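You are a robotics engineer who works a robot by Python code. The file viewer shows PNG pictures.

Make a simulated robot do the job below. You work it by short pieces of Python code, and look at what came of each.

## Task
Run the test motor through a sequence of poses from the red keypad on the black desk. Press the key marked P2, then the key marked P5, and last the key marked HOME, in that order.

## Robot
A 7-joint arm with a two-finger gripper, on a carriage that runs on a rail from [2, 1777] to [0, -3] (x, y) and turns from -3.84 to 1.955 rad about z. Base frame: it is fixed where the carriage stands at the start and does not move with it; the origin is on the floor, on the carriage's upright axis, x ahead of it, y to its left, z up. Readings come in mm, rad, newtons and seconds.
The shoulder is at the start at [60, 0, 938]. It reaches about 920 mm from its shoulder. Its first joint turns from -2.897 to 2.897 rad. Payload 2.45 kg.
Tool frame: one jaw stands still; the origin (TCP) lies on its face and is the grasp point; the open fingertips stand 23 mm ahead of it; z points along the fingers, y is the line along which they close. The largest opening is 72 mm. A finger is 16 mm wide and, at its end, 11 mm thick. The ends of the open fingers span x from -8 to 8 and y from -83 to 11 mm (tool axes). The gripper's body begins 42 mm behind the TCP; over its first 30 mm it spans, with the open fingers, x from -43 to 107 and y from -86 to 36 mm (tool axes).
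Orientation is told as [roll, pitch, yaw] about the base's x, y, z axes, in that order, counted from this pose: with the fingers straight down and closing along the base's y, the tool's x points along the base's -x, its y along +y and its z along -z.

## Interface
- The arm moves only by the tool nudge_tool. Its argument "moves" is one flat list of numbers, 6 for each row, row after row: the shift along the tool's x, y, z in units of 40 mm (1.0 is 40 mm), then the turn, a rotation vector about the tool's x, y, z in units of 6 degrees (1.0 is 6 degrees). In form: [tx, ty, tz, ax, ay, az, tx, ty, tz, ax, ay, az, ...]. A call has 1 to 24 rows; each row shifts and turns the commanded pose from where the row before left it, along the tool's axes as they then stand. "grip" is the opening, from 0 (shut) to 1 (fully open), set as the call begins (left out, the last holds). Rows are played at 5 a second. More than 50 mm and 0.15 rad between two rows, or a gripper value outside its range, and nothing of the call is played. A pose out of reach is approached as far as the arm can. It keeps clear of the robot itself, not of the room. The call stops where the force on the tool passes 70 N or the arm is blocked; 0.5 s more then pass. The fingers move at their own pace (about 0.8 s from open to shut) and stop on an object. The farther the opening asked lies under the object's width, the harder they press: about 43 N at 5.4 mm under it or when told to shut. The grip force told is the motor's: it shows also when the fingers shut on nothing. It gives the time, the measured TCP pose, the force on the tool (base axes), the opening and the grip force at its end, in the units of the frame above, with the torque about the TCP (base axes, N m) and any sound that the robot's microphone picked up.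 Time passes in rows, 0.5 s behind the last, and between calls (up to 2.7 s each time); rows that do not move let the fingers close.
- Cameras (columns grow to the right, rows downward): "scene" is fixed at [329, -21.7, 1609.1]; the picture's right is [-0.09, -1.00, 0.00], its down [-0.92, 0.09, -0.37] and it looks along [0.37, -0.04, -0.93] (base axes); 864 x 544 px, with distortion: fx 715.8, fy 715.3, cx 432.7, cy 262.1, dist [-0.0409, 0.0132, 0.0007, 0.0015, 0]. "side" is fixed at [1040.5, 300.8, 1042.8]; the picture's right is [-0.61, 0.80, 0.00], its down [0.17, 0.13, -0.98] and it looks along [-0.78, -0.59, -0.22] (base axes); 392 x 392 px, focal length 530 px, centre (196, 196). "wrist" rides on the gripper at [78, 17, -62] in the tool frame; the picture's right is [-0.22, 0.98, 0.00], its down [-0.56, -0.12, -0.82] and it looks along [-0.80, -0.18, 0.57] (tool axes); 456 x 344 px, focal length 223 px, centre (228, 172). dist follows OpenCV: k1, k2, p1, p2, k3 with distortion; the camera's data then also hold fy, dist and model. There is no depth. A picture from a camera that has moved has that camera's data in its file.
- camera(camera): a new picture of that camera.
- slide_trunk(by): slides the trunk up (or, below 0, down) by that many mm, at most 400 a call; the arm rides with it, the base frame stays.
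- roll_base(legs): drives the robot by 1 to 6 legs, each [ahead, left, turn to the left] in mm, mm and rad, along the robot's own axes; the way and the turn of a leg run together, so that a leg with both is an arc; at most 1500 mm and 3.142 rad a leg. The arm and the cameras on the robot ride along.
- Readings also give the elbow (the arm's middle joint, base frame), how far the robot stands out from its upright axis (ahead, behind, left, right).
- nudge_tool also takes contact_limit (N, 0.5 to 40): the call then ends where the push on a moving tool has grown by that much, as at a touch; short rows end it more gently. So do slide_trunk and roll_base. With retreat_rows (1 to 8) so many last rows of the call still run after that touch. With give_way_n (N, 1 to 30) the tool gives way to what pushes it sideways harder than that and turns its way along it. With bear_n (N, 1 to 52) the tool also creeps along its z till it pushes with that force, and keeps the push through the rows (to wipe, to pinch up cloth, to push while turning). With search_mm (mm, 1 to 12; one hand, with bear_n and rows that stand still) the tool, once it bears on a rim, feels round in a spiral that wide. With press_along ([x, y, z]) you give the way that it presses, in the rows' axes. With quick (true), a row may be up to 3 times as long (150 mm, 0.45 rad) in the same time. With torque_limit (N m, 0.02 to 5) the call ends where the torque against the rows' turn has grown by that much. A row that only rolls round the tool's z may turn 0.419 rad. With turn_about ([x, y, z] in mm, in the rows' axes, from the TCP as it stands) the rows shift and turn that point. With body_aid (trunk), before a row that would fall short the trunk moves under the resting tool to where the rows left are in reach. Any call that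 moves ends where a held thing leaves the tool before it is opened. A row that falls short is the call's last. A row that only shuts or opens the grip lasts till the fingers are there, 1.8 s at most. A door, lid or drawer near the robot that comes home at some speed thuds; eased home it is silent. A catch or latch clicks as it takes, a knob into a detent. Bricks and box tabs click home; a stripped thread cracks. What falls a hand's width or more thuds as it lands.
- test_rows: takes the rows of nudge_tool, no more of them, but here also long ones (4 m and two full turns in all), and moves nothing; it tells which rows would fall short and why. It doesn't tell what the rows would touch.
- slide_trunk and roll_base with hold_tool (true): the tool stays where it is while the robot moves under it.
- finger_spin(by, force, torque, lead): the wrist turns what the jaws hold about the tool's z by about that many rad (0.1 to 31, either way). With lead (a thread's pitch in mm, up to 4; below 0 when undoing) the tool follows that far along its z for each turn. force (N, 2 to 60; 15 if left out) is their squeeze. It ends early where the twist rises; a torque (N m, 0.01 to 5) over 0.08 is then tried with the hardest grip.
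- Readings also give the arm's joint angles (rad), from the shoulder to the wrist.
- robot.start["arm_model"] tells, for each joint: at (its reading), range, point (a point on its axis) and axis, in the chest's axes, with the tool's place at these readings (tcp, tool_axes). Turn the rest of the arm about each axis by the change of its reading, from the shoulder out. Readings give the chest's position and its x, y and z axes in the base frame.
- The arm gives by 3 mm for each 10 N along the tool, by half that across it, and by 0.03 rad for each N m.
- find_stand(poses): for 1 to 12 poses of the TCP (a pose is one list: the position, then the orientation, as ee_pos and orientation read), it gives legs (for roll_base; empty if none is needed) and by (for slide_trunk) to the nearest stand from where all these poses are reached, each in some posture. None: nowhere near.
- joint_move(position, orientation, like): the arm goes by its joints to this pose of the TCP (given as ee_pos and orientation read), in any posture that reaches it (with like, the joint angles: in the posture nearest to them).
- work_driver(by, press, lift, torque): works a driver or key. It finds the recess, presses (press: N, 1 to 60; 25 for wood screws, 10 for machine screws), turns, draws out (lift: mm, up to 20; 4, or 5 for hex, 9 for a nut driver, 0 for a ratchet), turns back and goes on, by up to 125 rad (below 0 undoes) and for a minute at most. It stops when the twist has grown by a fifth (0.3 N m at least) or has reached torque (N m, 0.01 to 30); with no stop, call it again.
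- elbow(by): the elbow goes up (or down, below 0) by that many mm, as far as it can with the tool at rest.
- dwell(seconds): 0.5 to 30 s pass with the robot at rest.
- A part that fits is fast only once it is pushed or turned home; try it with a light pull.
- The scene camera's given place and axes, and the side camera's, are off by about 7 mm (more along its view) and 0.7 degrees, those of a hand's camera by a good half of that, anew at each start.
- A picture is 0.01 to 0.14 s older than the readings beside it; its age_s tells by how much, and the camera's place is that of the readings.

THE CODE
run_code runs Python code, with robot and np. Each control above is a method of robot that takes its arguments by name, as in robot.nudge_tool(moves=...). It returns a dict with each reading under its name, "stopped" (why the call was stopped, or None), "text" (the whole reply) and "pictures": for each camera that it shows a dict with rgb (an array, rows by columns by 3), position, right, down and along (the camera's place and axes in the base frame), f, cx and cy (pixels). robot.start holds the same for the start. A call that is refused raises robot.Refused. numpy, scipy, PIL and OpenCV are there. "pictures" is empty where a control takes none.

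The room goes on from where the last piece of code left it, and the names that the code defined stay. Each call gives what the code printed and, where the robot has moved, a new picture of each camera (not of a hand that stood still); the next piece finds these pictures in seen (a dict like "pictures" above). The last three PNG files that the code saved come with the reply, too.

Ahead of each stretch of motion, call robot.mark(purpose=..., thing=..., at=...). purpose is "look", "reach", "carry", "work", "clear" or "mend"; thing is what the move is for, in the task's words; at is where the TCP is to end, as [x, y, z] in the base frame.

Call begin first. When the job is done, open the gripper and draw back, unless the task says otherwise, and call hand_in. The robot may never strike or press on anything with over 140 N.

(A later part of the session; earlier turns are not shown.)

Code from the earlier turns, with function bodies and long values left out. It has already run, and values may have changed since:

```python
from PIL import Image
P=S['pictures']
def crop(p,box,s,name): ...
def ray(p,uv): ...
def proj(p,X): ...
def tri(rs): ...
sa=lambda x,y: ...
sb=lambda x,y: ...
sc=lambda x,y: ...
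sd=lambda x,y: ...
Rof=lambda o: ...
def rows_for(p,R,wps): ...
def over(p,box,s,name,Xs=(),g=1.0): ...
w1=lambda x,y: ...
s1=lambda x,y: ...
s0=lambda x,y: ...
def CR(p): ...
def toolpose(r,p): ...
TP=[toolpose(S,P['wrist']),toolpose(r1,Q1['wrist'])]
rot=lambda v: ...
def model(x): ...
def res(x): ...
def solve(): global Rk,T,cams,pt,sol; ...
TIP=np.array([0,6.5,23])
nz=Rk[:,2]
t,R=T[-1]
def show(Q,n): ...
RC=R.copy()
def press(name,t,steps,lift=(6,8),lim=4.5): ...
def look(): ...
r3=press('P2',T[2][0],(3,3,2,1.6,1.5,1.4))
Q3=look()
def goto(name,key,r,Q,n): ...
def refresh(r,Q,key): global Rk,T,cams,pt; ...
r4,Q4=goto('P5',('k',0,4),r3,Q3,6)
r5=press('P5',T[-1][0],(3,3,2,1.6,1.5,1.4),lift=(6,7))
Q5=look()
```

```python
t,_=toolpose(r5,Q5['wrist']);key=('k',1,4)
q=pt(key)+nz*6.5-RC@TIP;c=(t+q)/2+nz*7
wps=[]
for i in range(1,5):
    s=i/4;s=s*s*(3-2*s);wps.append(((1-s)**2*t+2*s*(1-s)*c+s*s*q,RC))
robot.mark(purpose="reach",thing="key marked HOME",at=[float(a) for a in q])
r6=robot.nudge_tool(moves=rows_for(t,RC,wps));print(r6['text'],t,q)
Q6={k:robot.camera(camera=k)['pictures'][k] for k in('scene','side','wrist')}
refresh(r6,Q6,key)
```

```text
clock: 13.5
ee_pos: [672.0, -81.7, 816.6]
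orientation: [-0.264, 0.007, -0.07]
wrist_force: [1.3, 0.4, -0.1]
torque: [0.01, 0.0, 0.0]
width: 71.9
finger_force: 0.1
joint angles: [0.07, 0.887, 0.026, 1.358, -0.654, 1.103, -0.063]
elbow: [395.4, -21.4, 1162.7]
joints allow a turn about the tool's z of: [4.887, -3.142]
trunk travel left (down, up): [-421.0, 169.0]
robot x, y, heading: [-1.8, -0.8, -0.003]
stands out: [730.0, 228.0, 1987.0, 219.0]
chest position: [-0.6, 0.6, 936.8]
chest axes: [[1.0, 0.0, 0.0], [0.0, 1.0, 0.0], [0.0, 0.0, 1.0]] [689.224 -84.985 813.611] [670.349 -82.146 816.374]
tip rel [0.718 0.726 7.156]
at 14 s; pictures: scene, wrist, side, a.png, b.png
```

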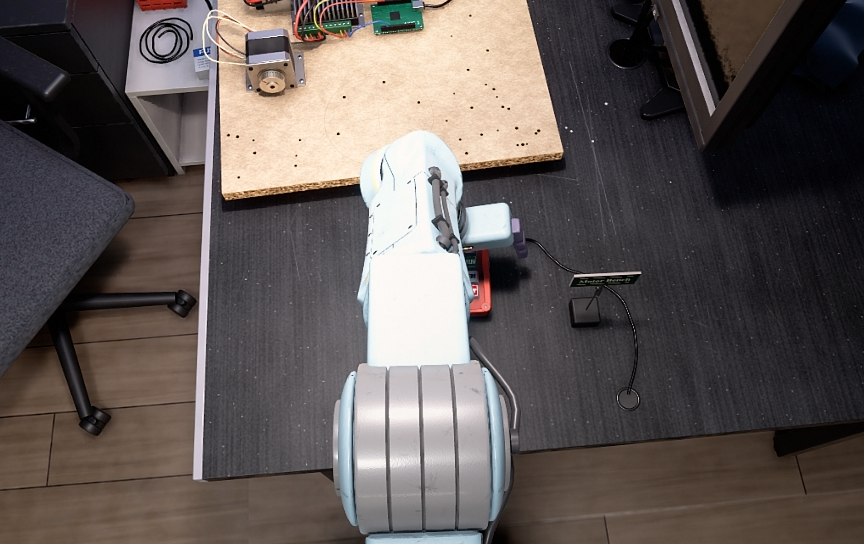

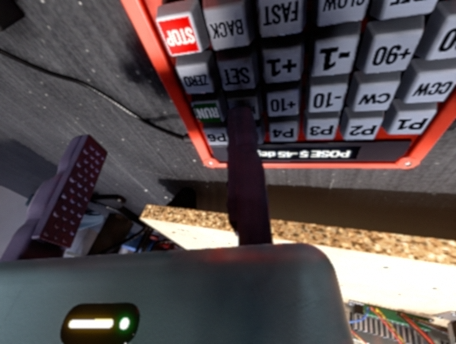

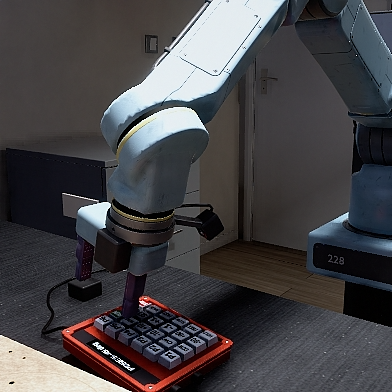

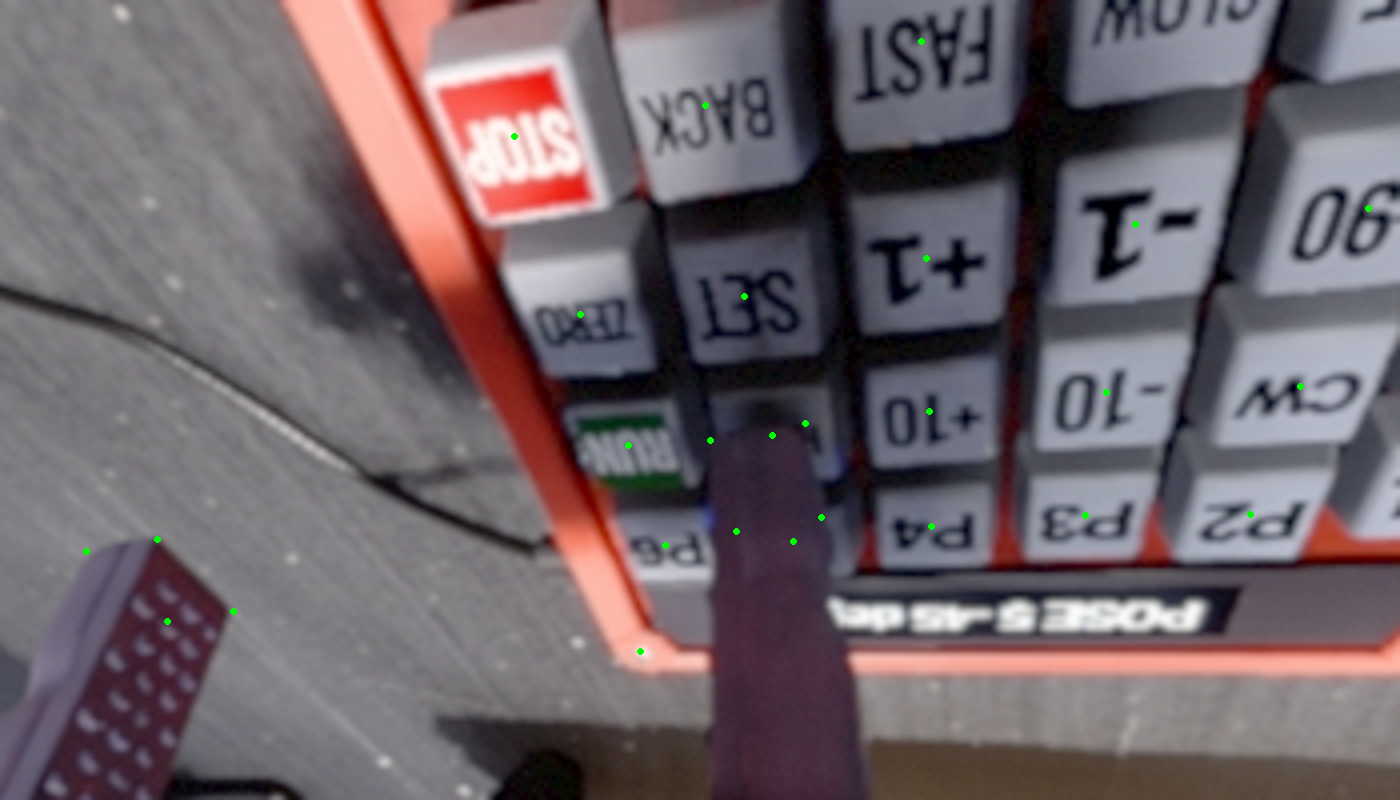

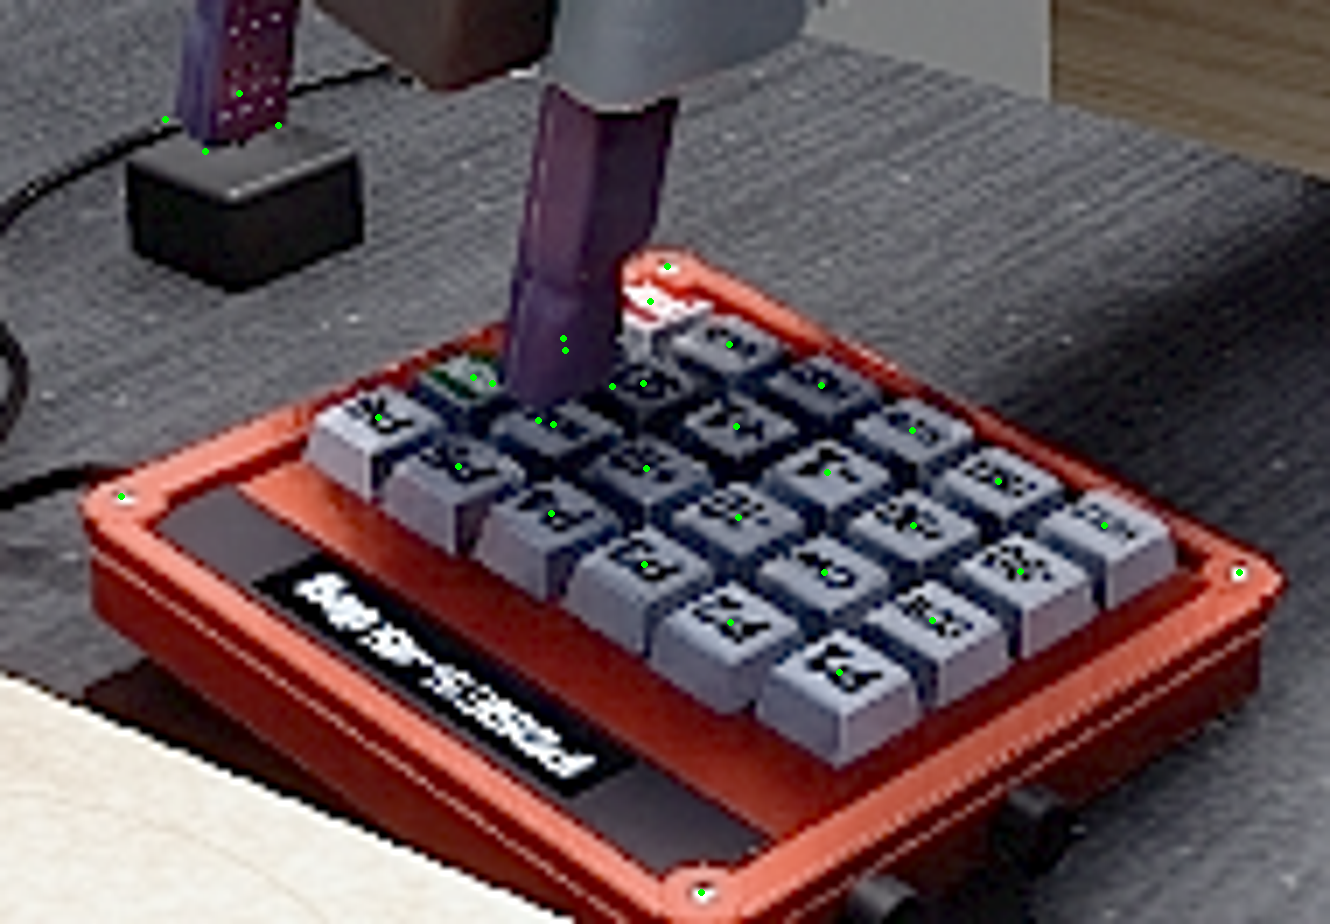

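```python
r7=press('HOME',T[-1][0],(3,3,2.4,1.8,1.5,1.4),lift=(7,8))
Q7=look()
```

```text
clock: 16.0
ee_pos: [670.0, -79.2, 821.0]
orientation: [-0.264, 0.009, -0.07]
wrist_force: [0.2, 0.4, 0.0]
torque: [-0.01, -0.02, 0.01]
width: 71.9
finger_force: 0.0
joint angles: [0.066, 0.878, 0.024, 1.36, -0.654, 1.11, -0.068]
elbow: [397.7, -21.6, 1171.9]
joints allow a turn about the tool's z of: [4.887, -3.142]
a touch in row 6; it went on from row 7
trunk travel left (down, up): [-421.0, 169.0]
robot x, y, heading: [-1.8, -0.8, -0.003]
stands out: [729.0, 228.0, 1987.0, 219.0]
chest position: [-0.6, 0.6, 936.8]
chest axes: [[1.0, 0.0, -0.0001], [0.0, 1.0, 0.0], [0.0001, 0.0, 1.0]]
heard: click
at 16 s; pictures: scene, wrist, side, a.png, b.png, c.png
```

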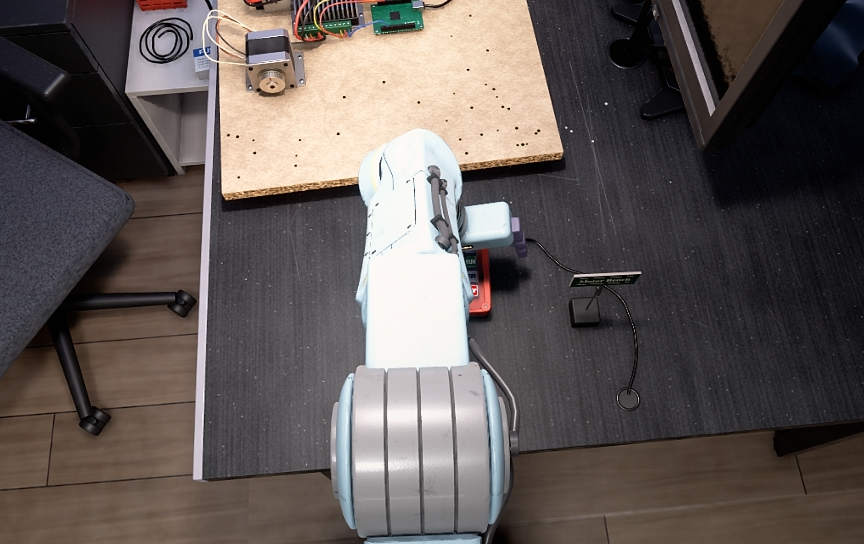

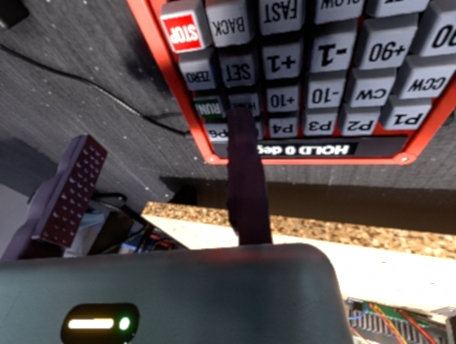

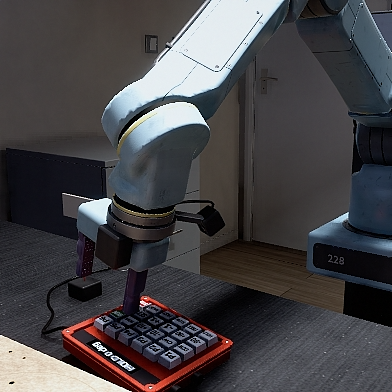

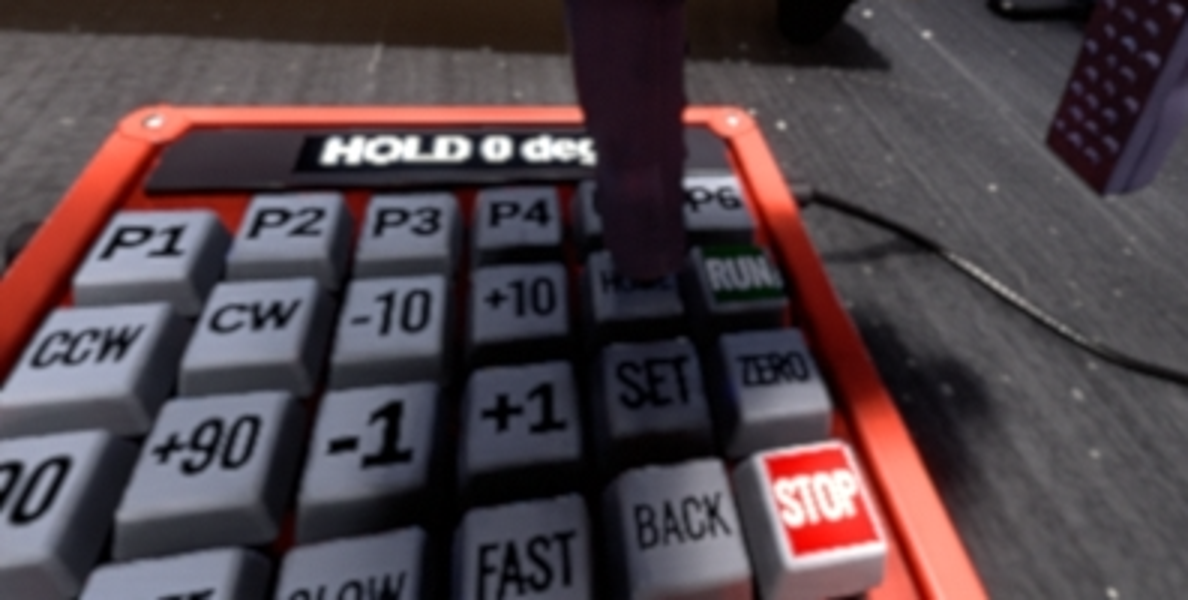

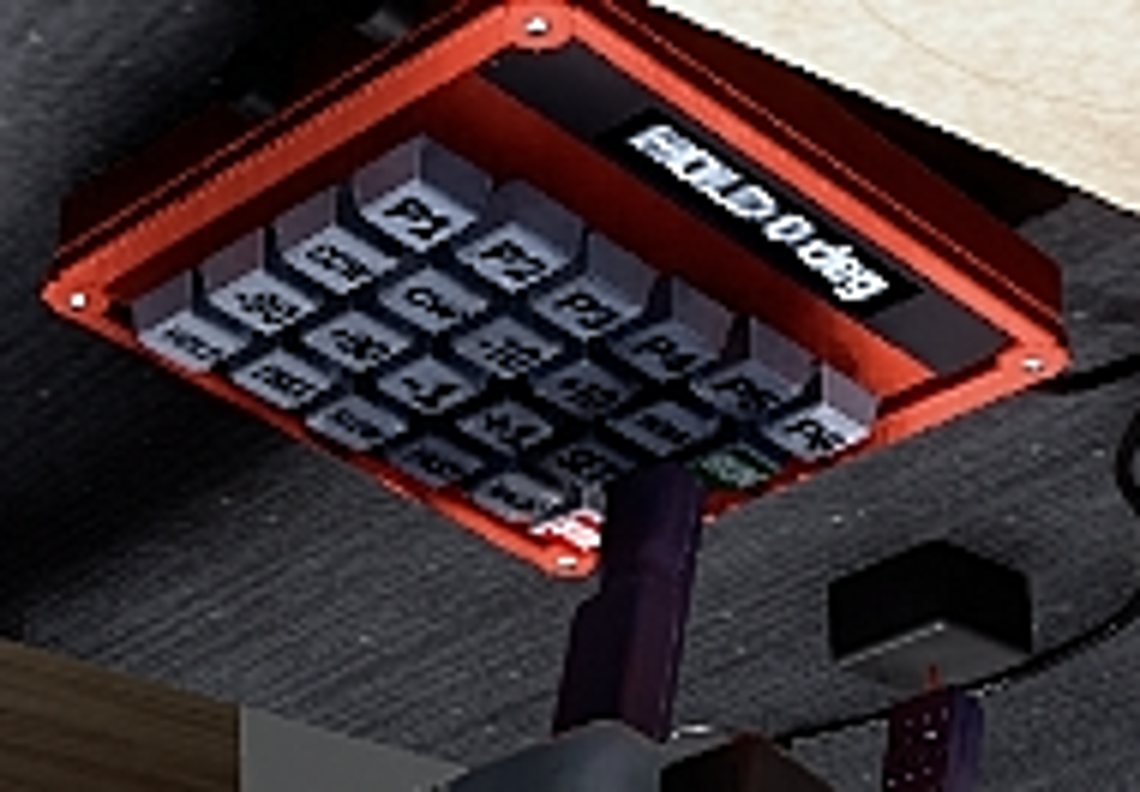

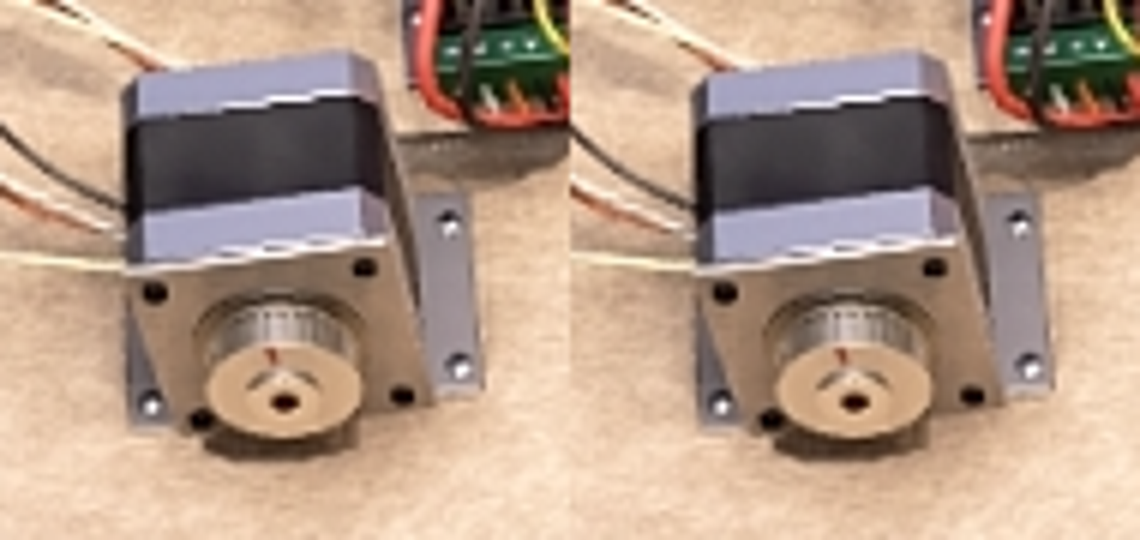

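```python
t,_=toolpose(r7,Q7['wrist'])
q=t+np.array([-70,30,150]);c=t+nz*100
wps=[]
for i in range(1,9):
    s=i/8;s=s*s*(3-2*s);wps.append(((1-s)**2*t+2*s*(1-s)*c+s*s*q,RC))
robot.mark(purpose="clear",thing="red keypad",at=[float(a) for a in q])
r8=robot.nudge_tool(moves=rows_for(t,RC,wps));print(r8['text'])
Q8=look()
```

```text
clock: 18.0
ee_pos: [599.6, -51.6, 974.7]
orientation: [-0.265, 0.012, -0.068]
wrist_force: [0.3, 0.3, -0.3]
torque: [0.02, 0.0, -0.01]
width: 71.9
finger_force: 0.0
joint angles: [0.017, 0.539, 0.016, 1.515, -0.679, 1.34, -0.178]
elbow: [300.9, -6.5, 1266.2]
joints allow a turn about the tool's z of: [5.236, -2.967]
trunk travel left (down, up): [-421.0, 169.0]
robot x, y, heading: [-1.8, -0.8, -0.003]
stands out: [659.0, 228.0, 1987.0, 218.0]
chest position: [-0.7, 0.6, 936.8]
chest axes: [[1.0, 0.0, 0.0001], [0.0, 1.0, 0.0], [-0.0001, 0.0, 1.0]]
at 18 s; pictures: scene, wrist, side, a.png, b.png, c.png
```

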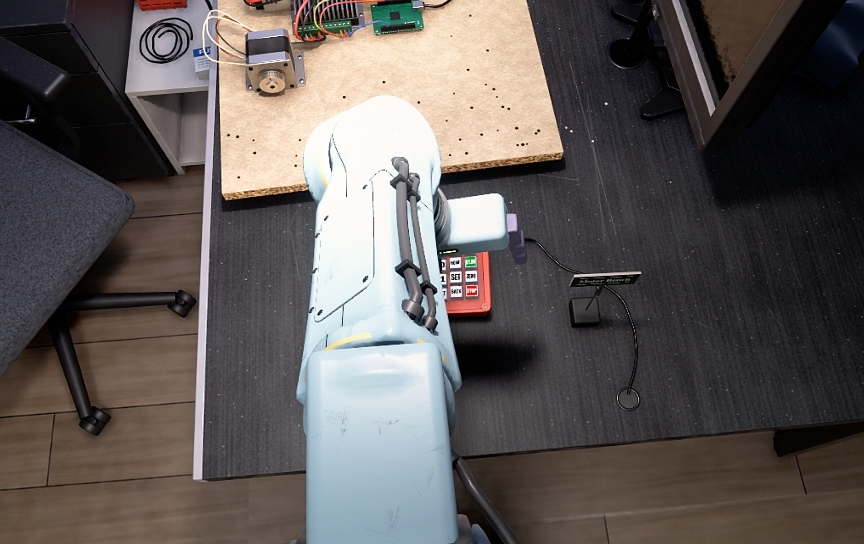

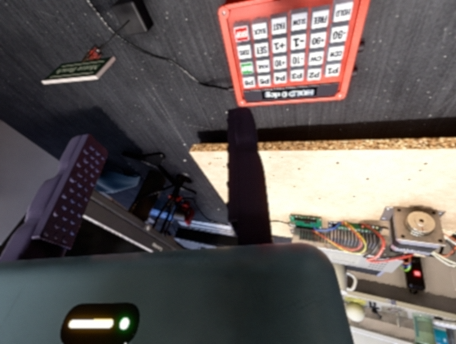

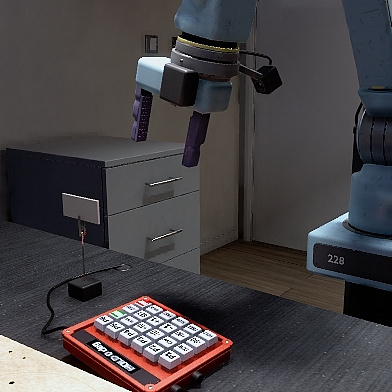

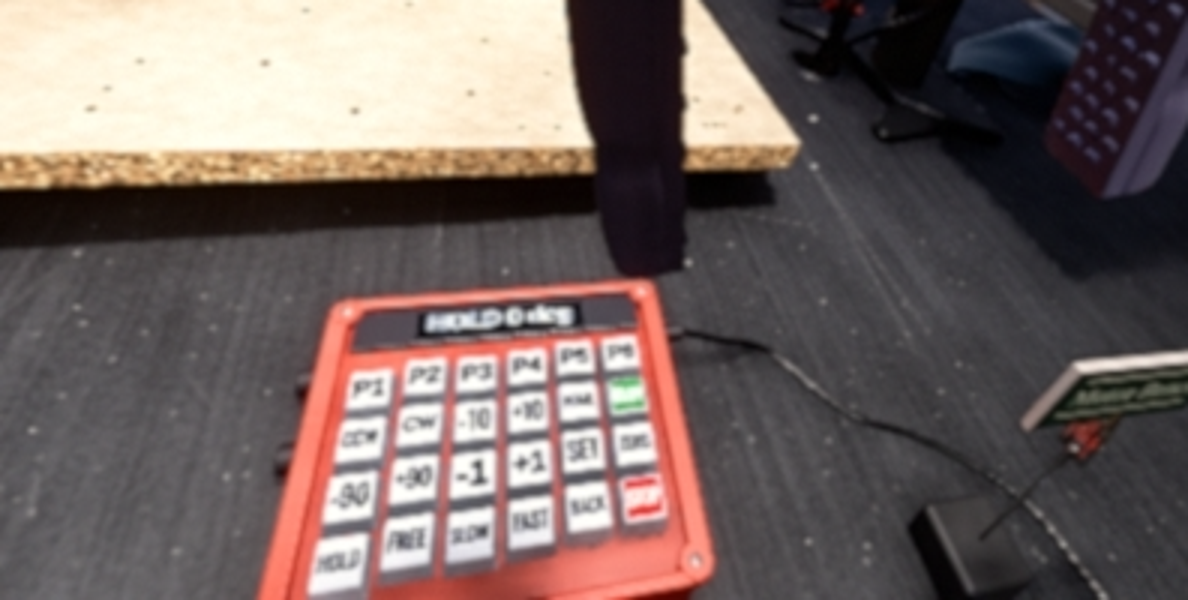

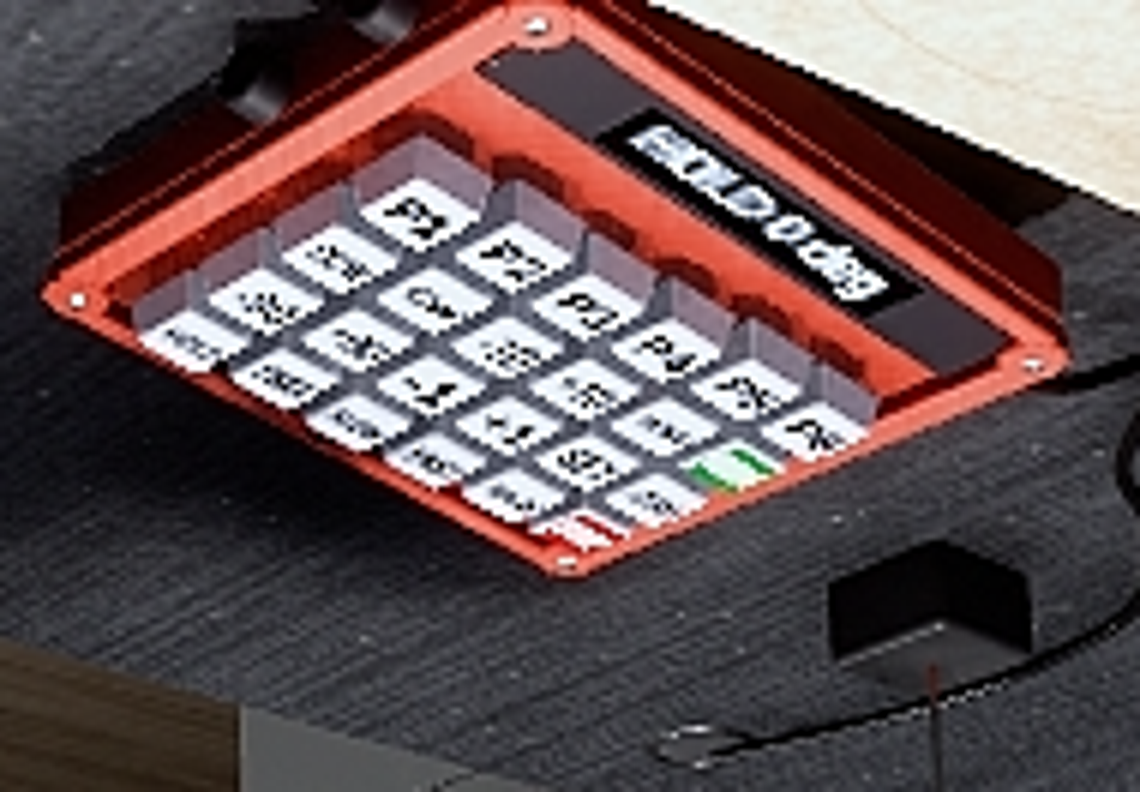

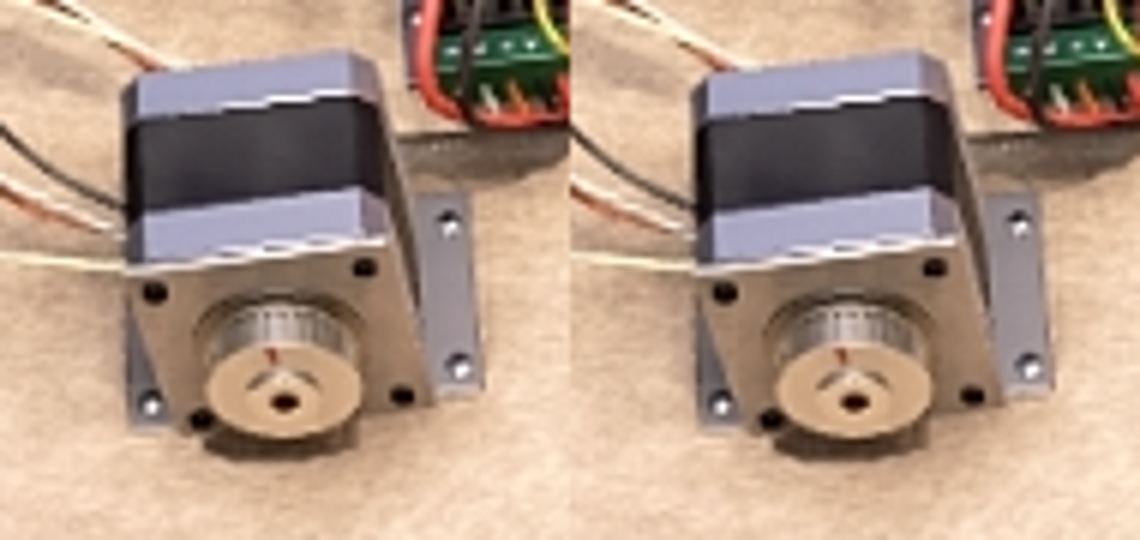

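Request:
hand_in()

```text
Handed in.
```

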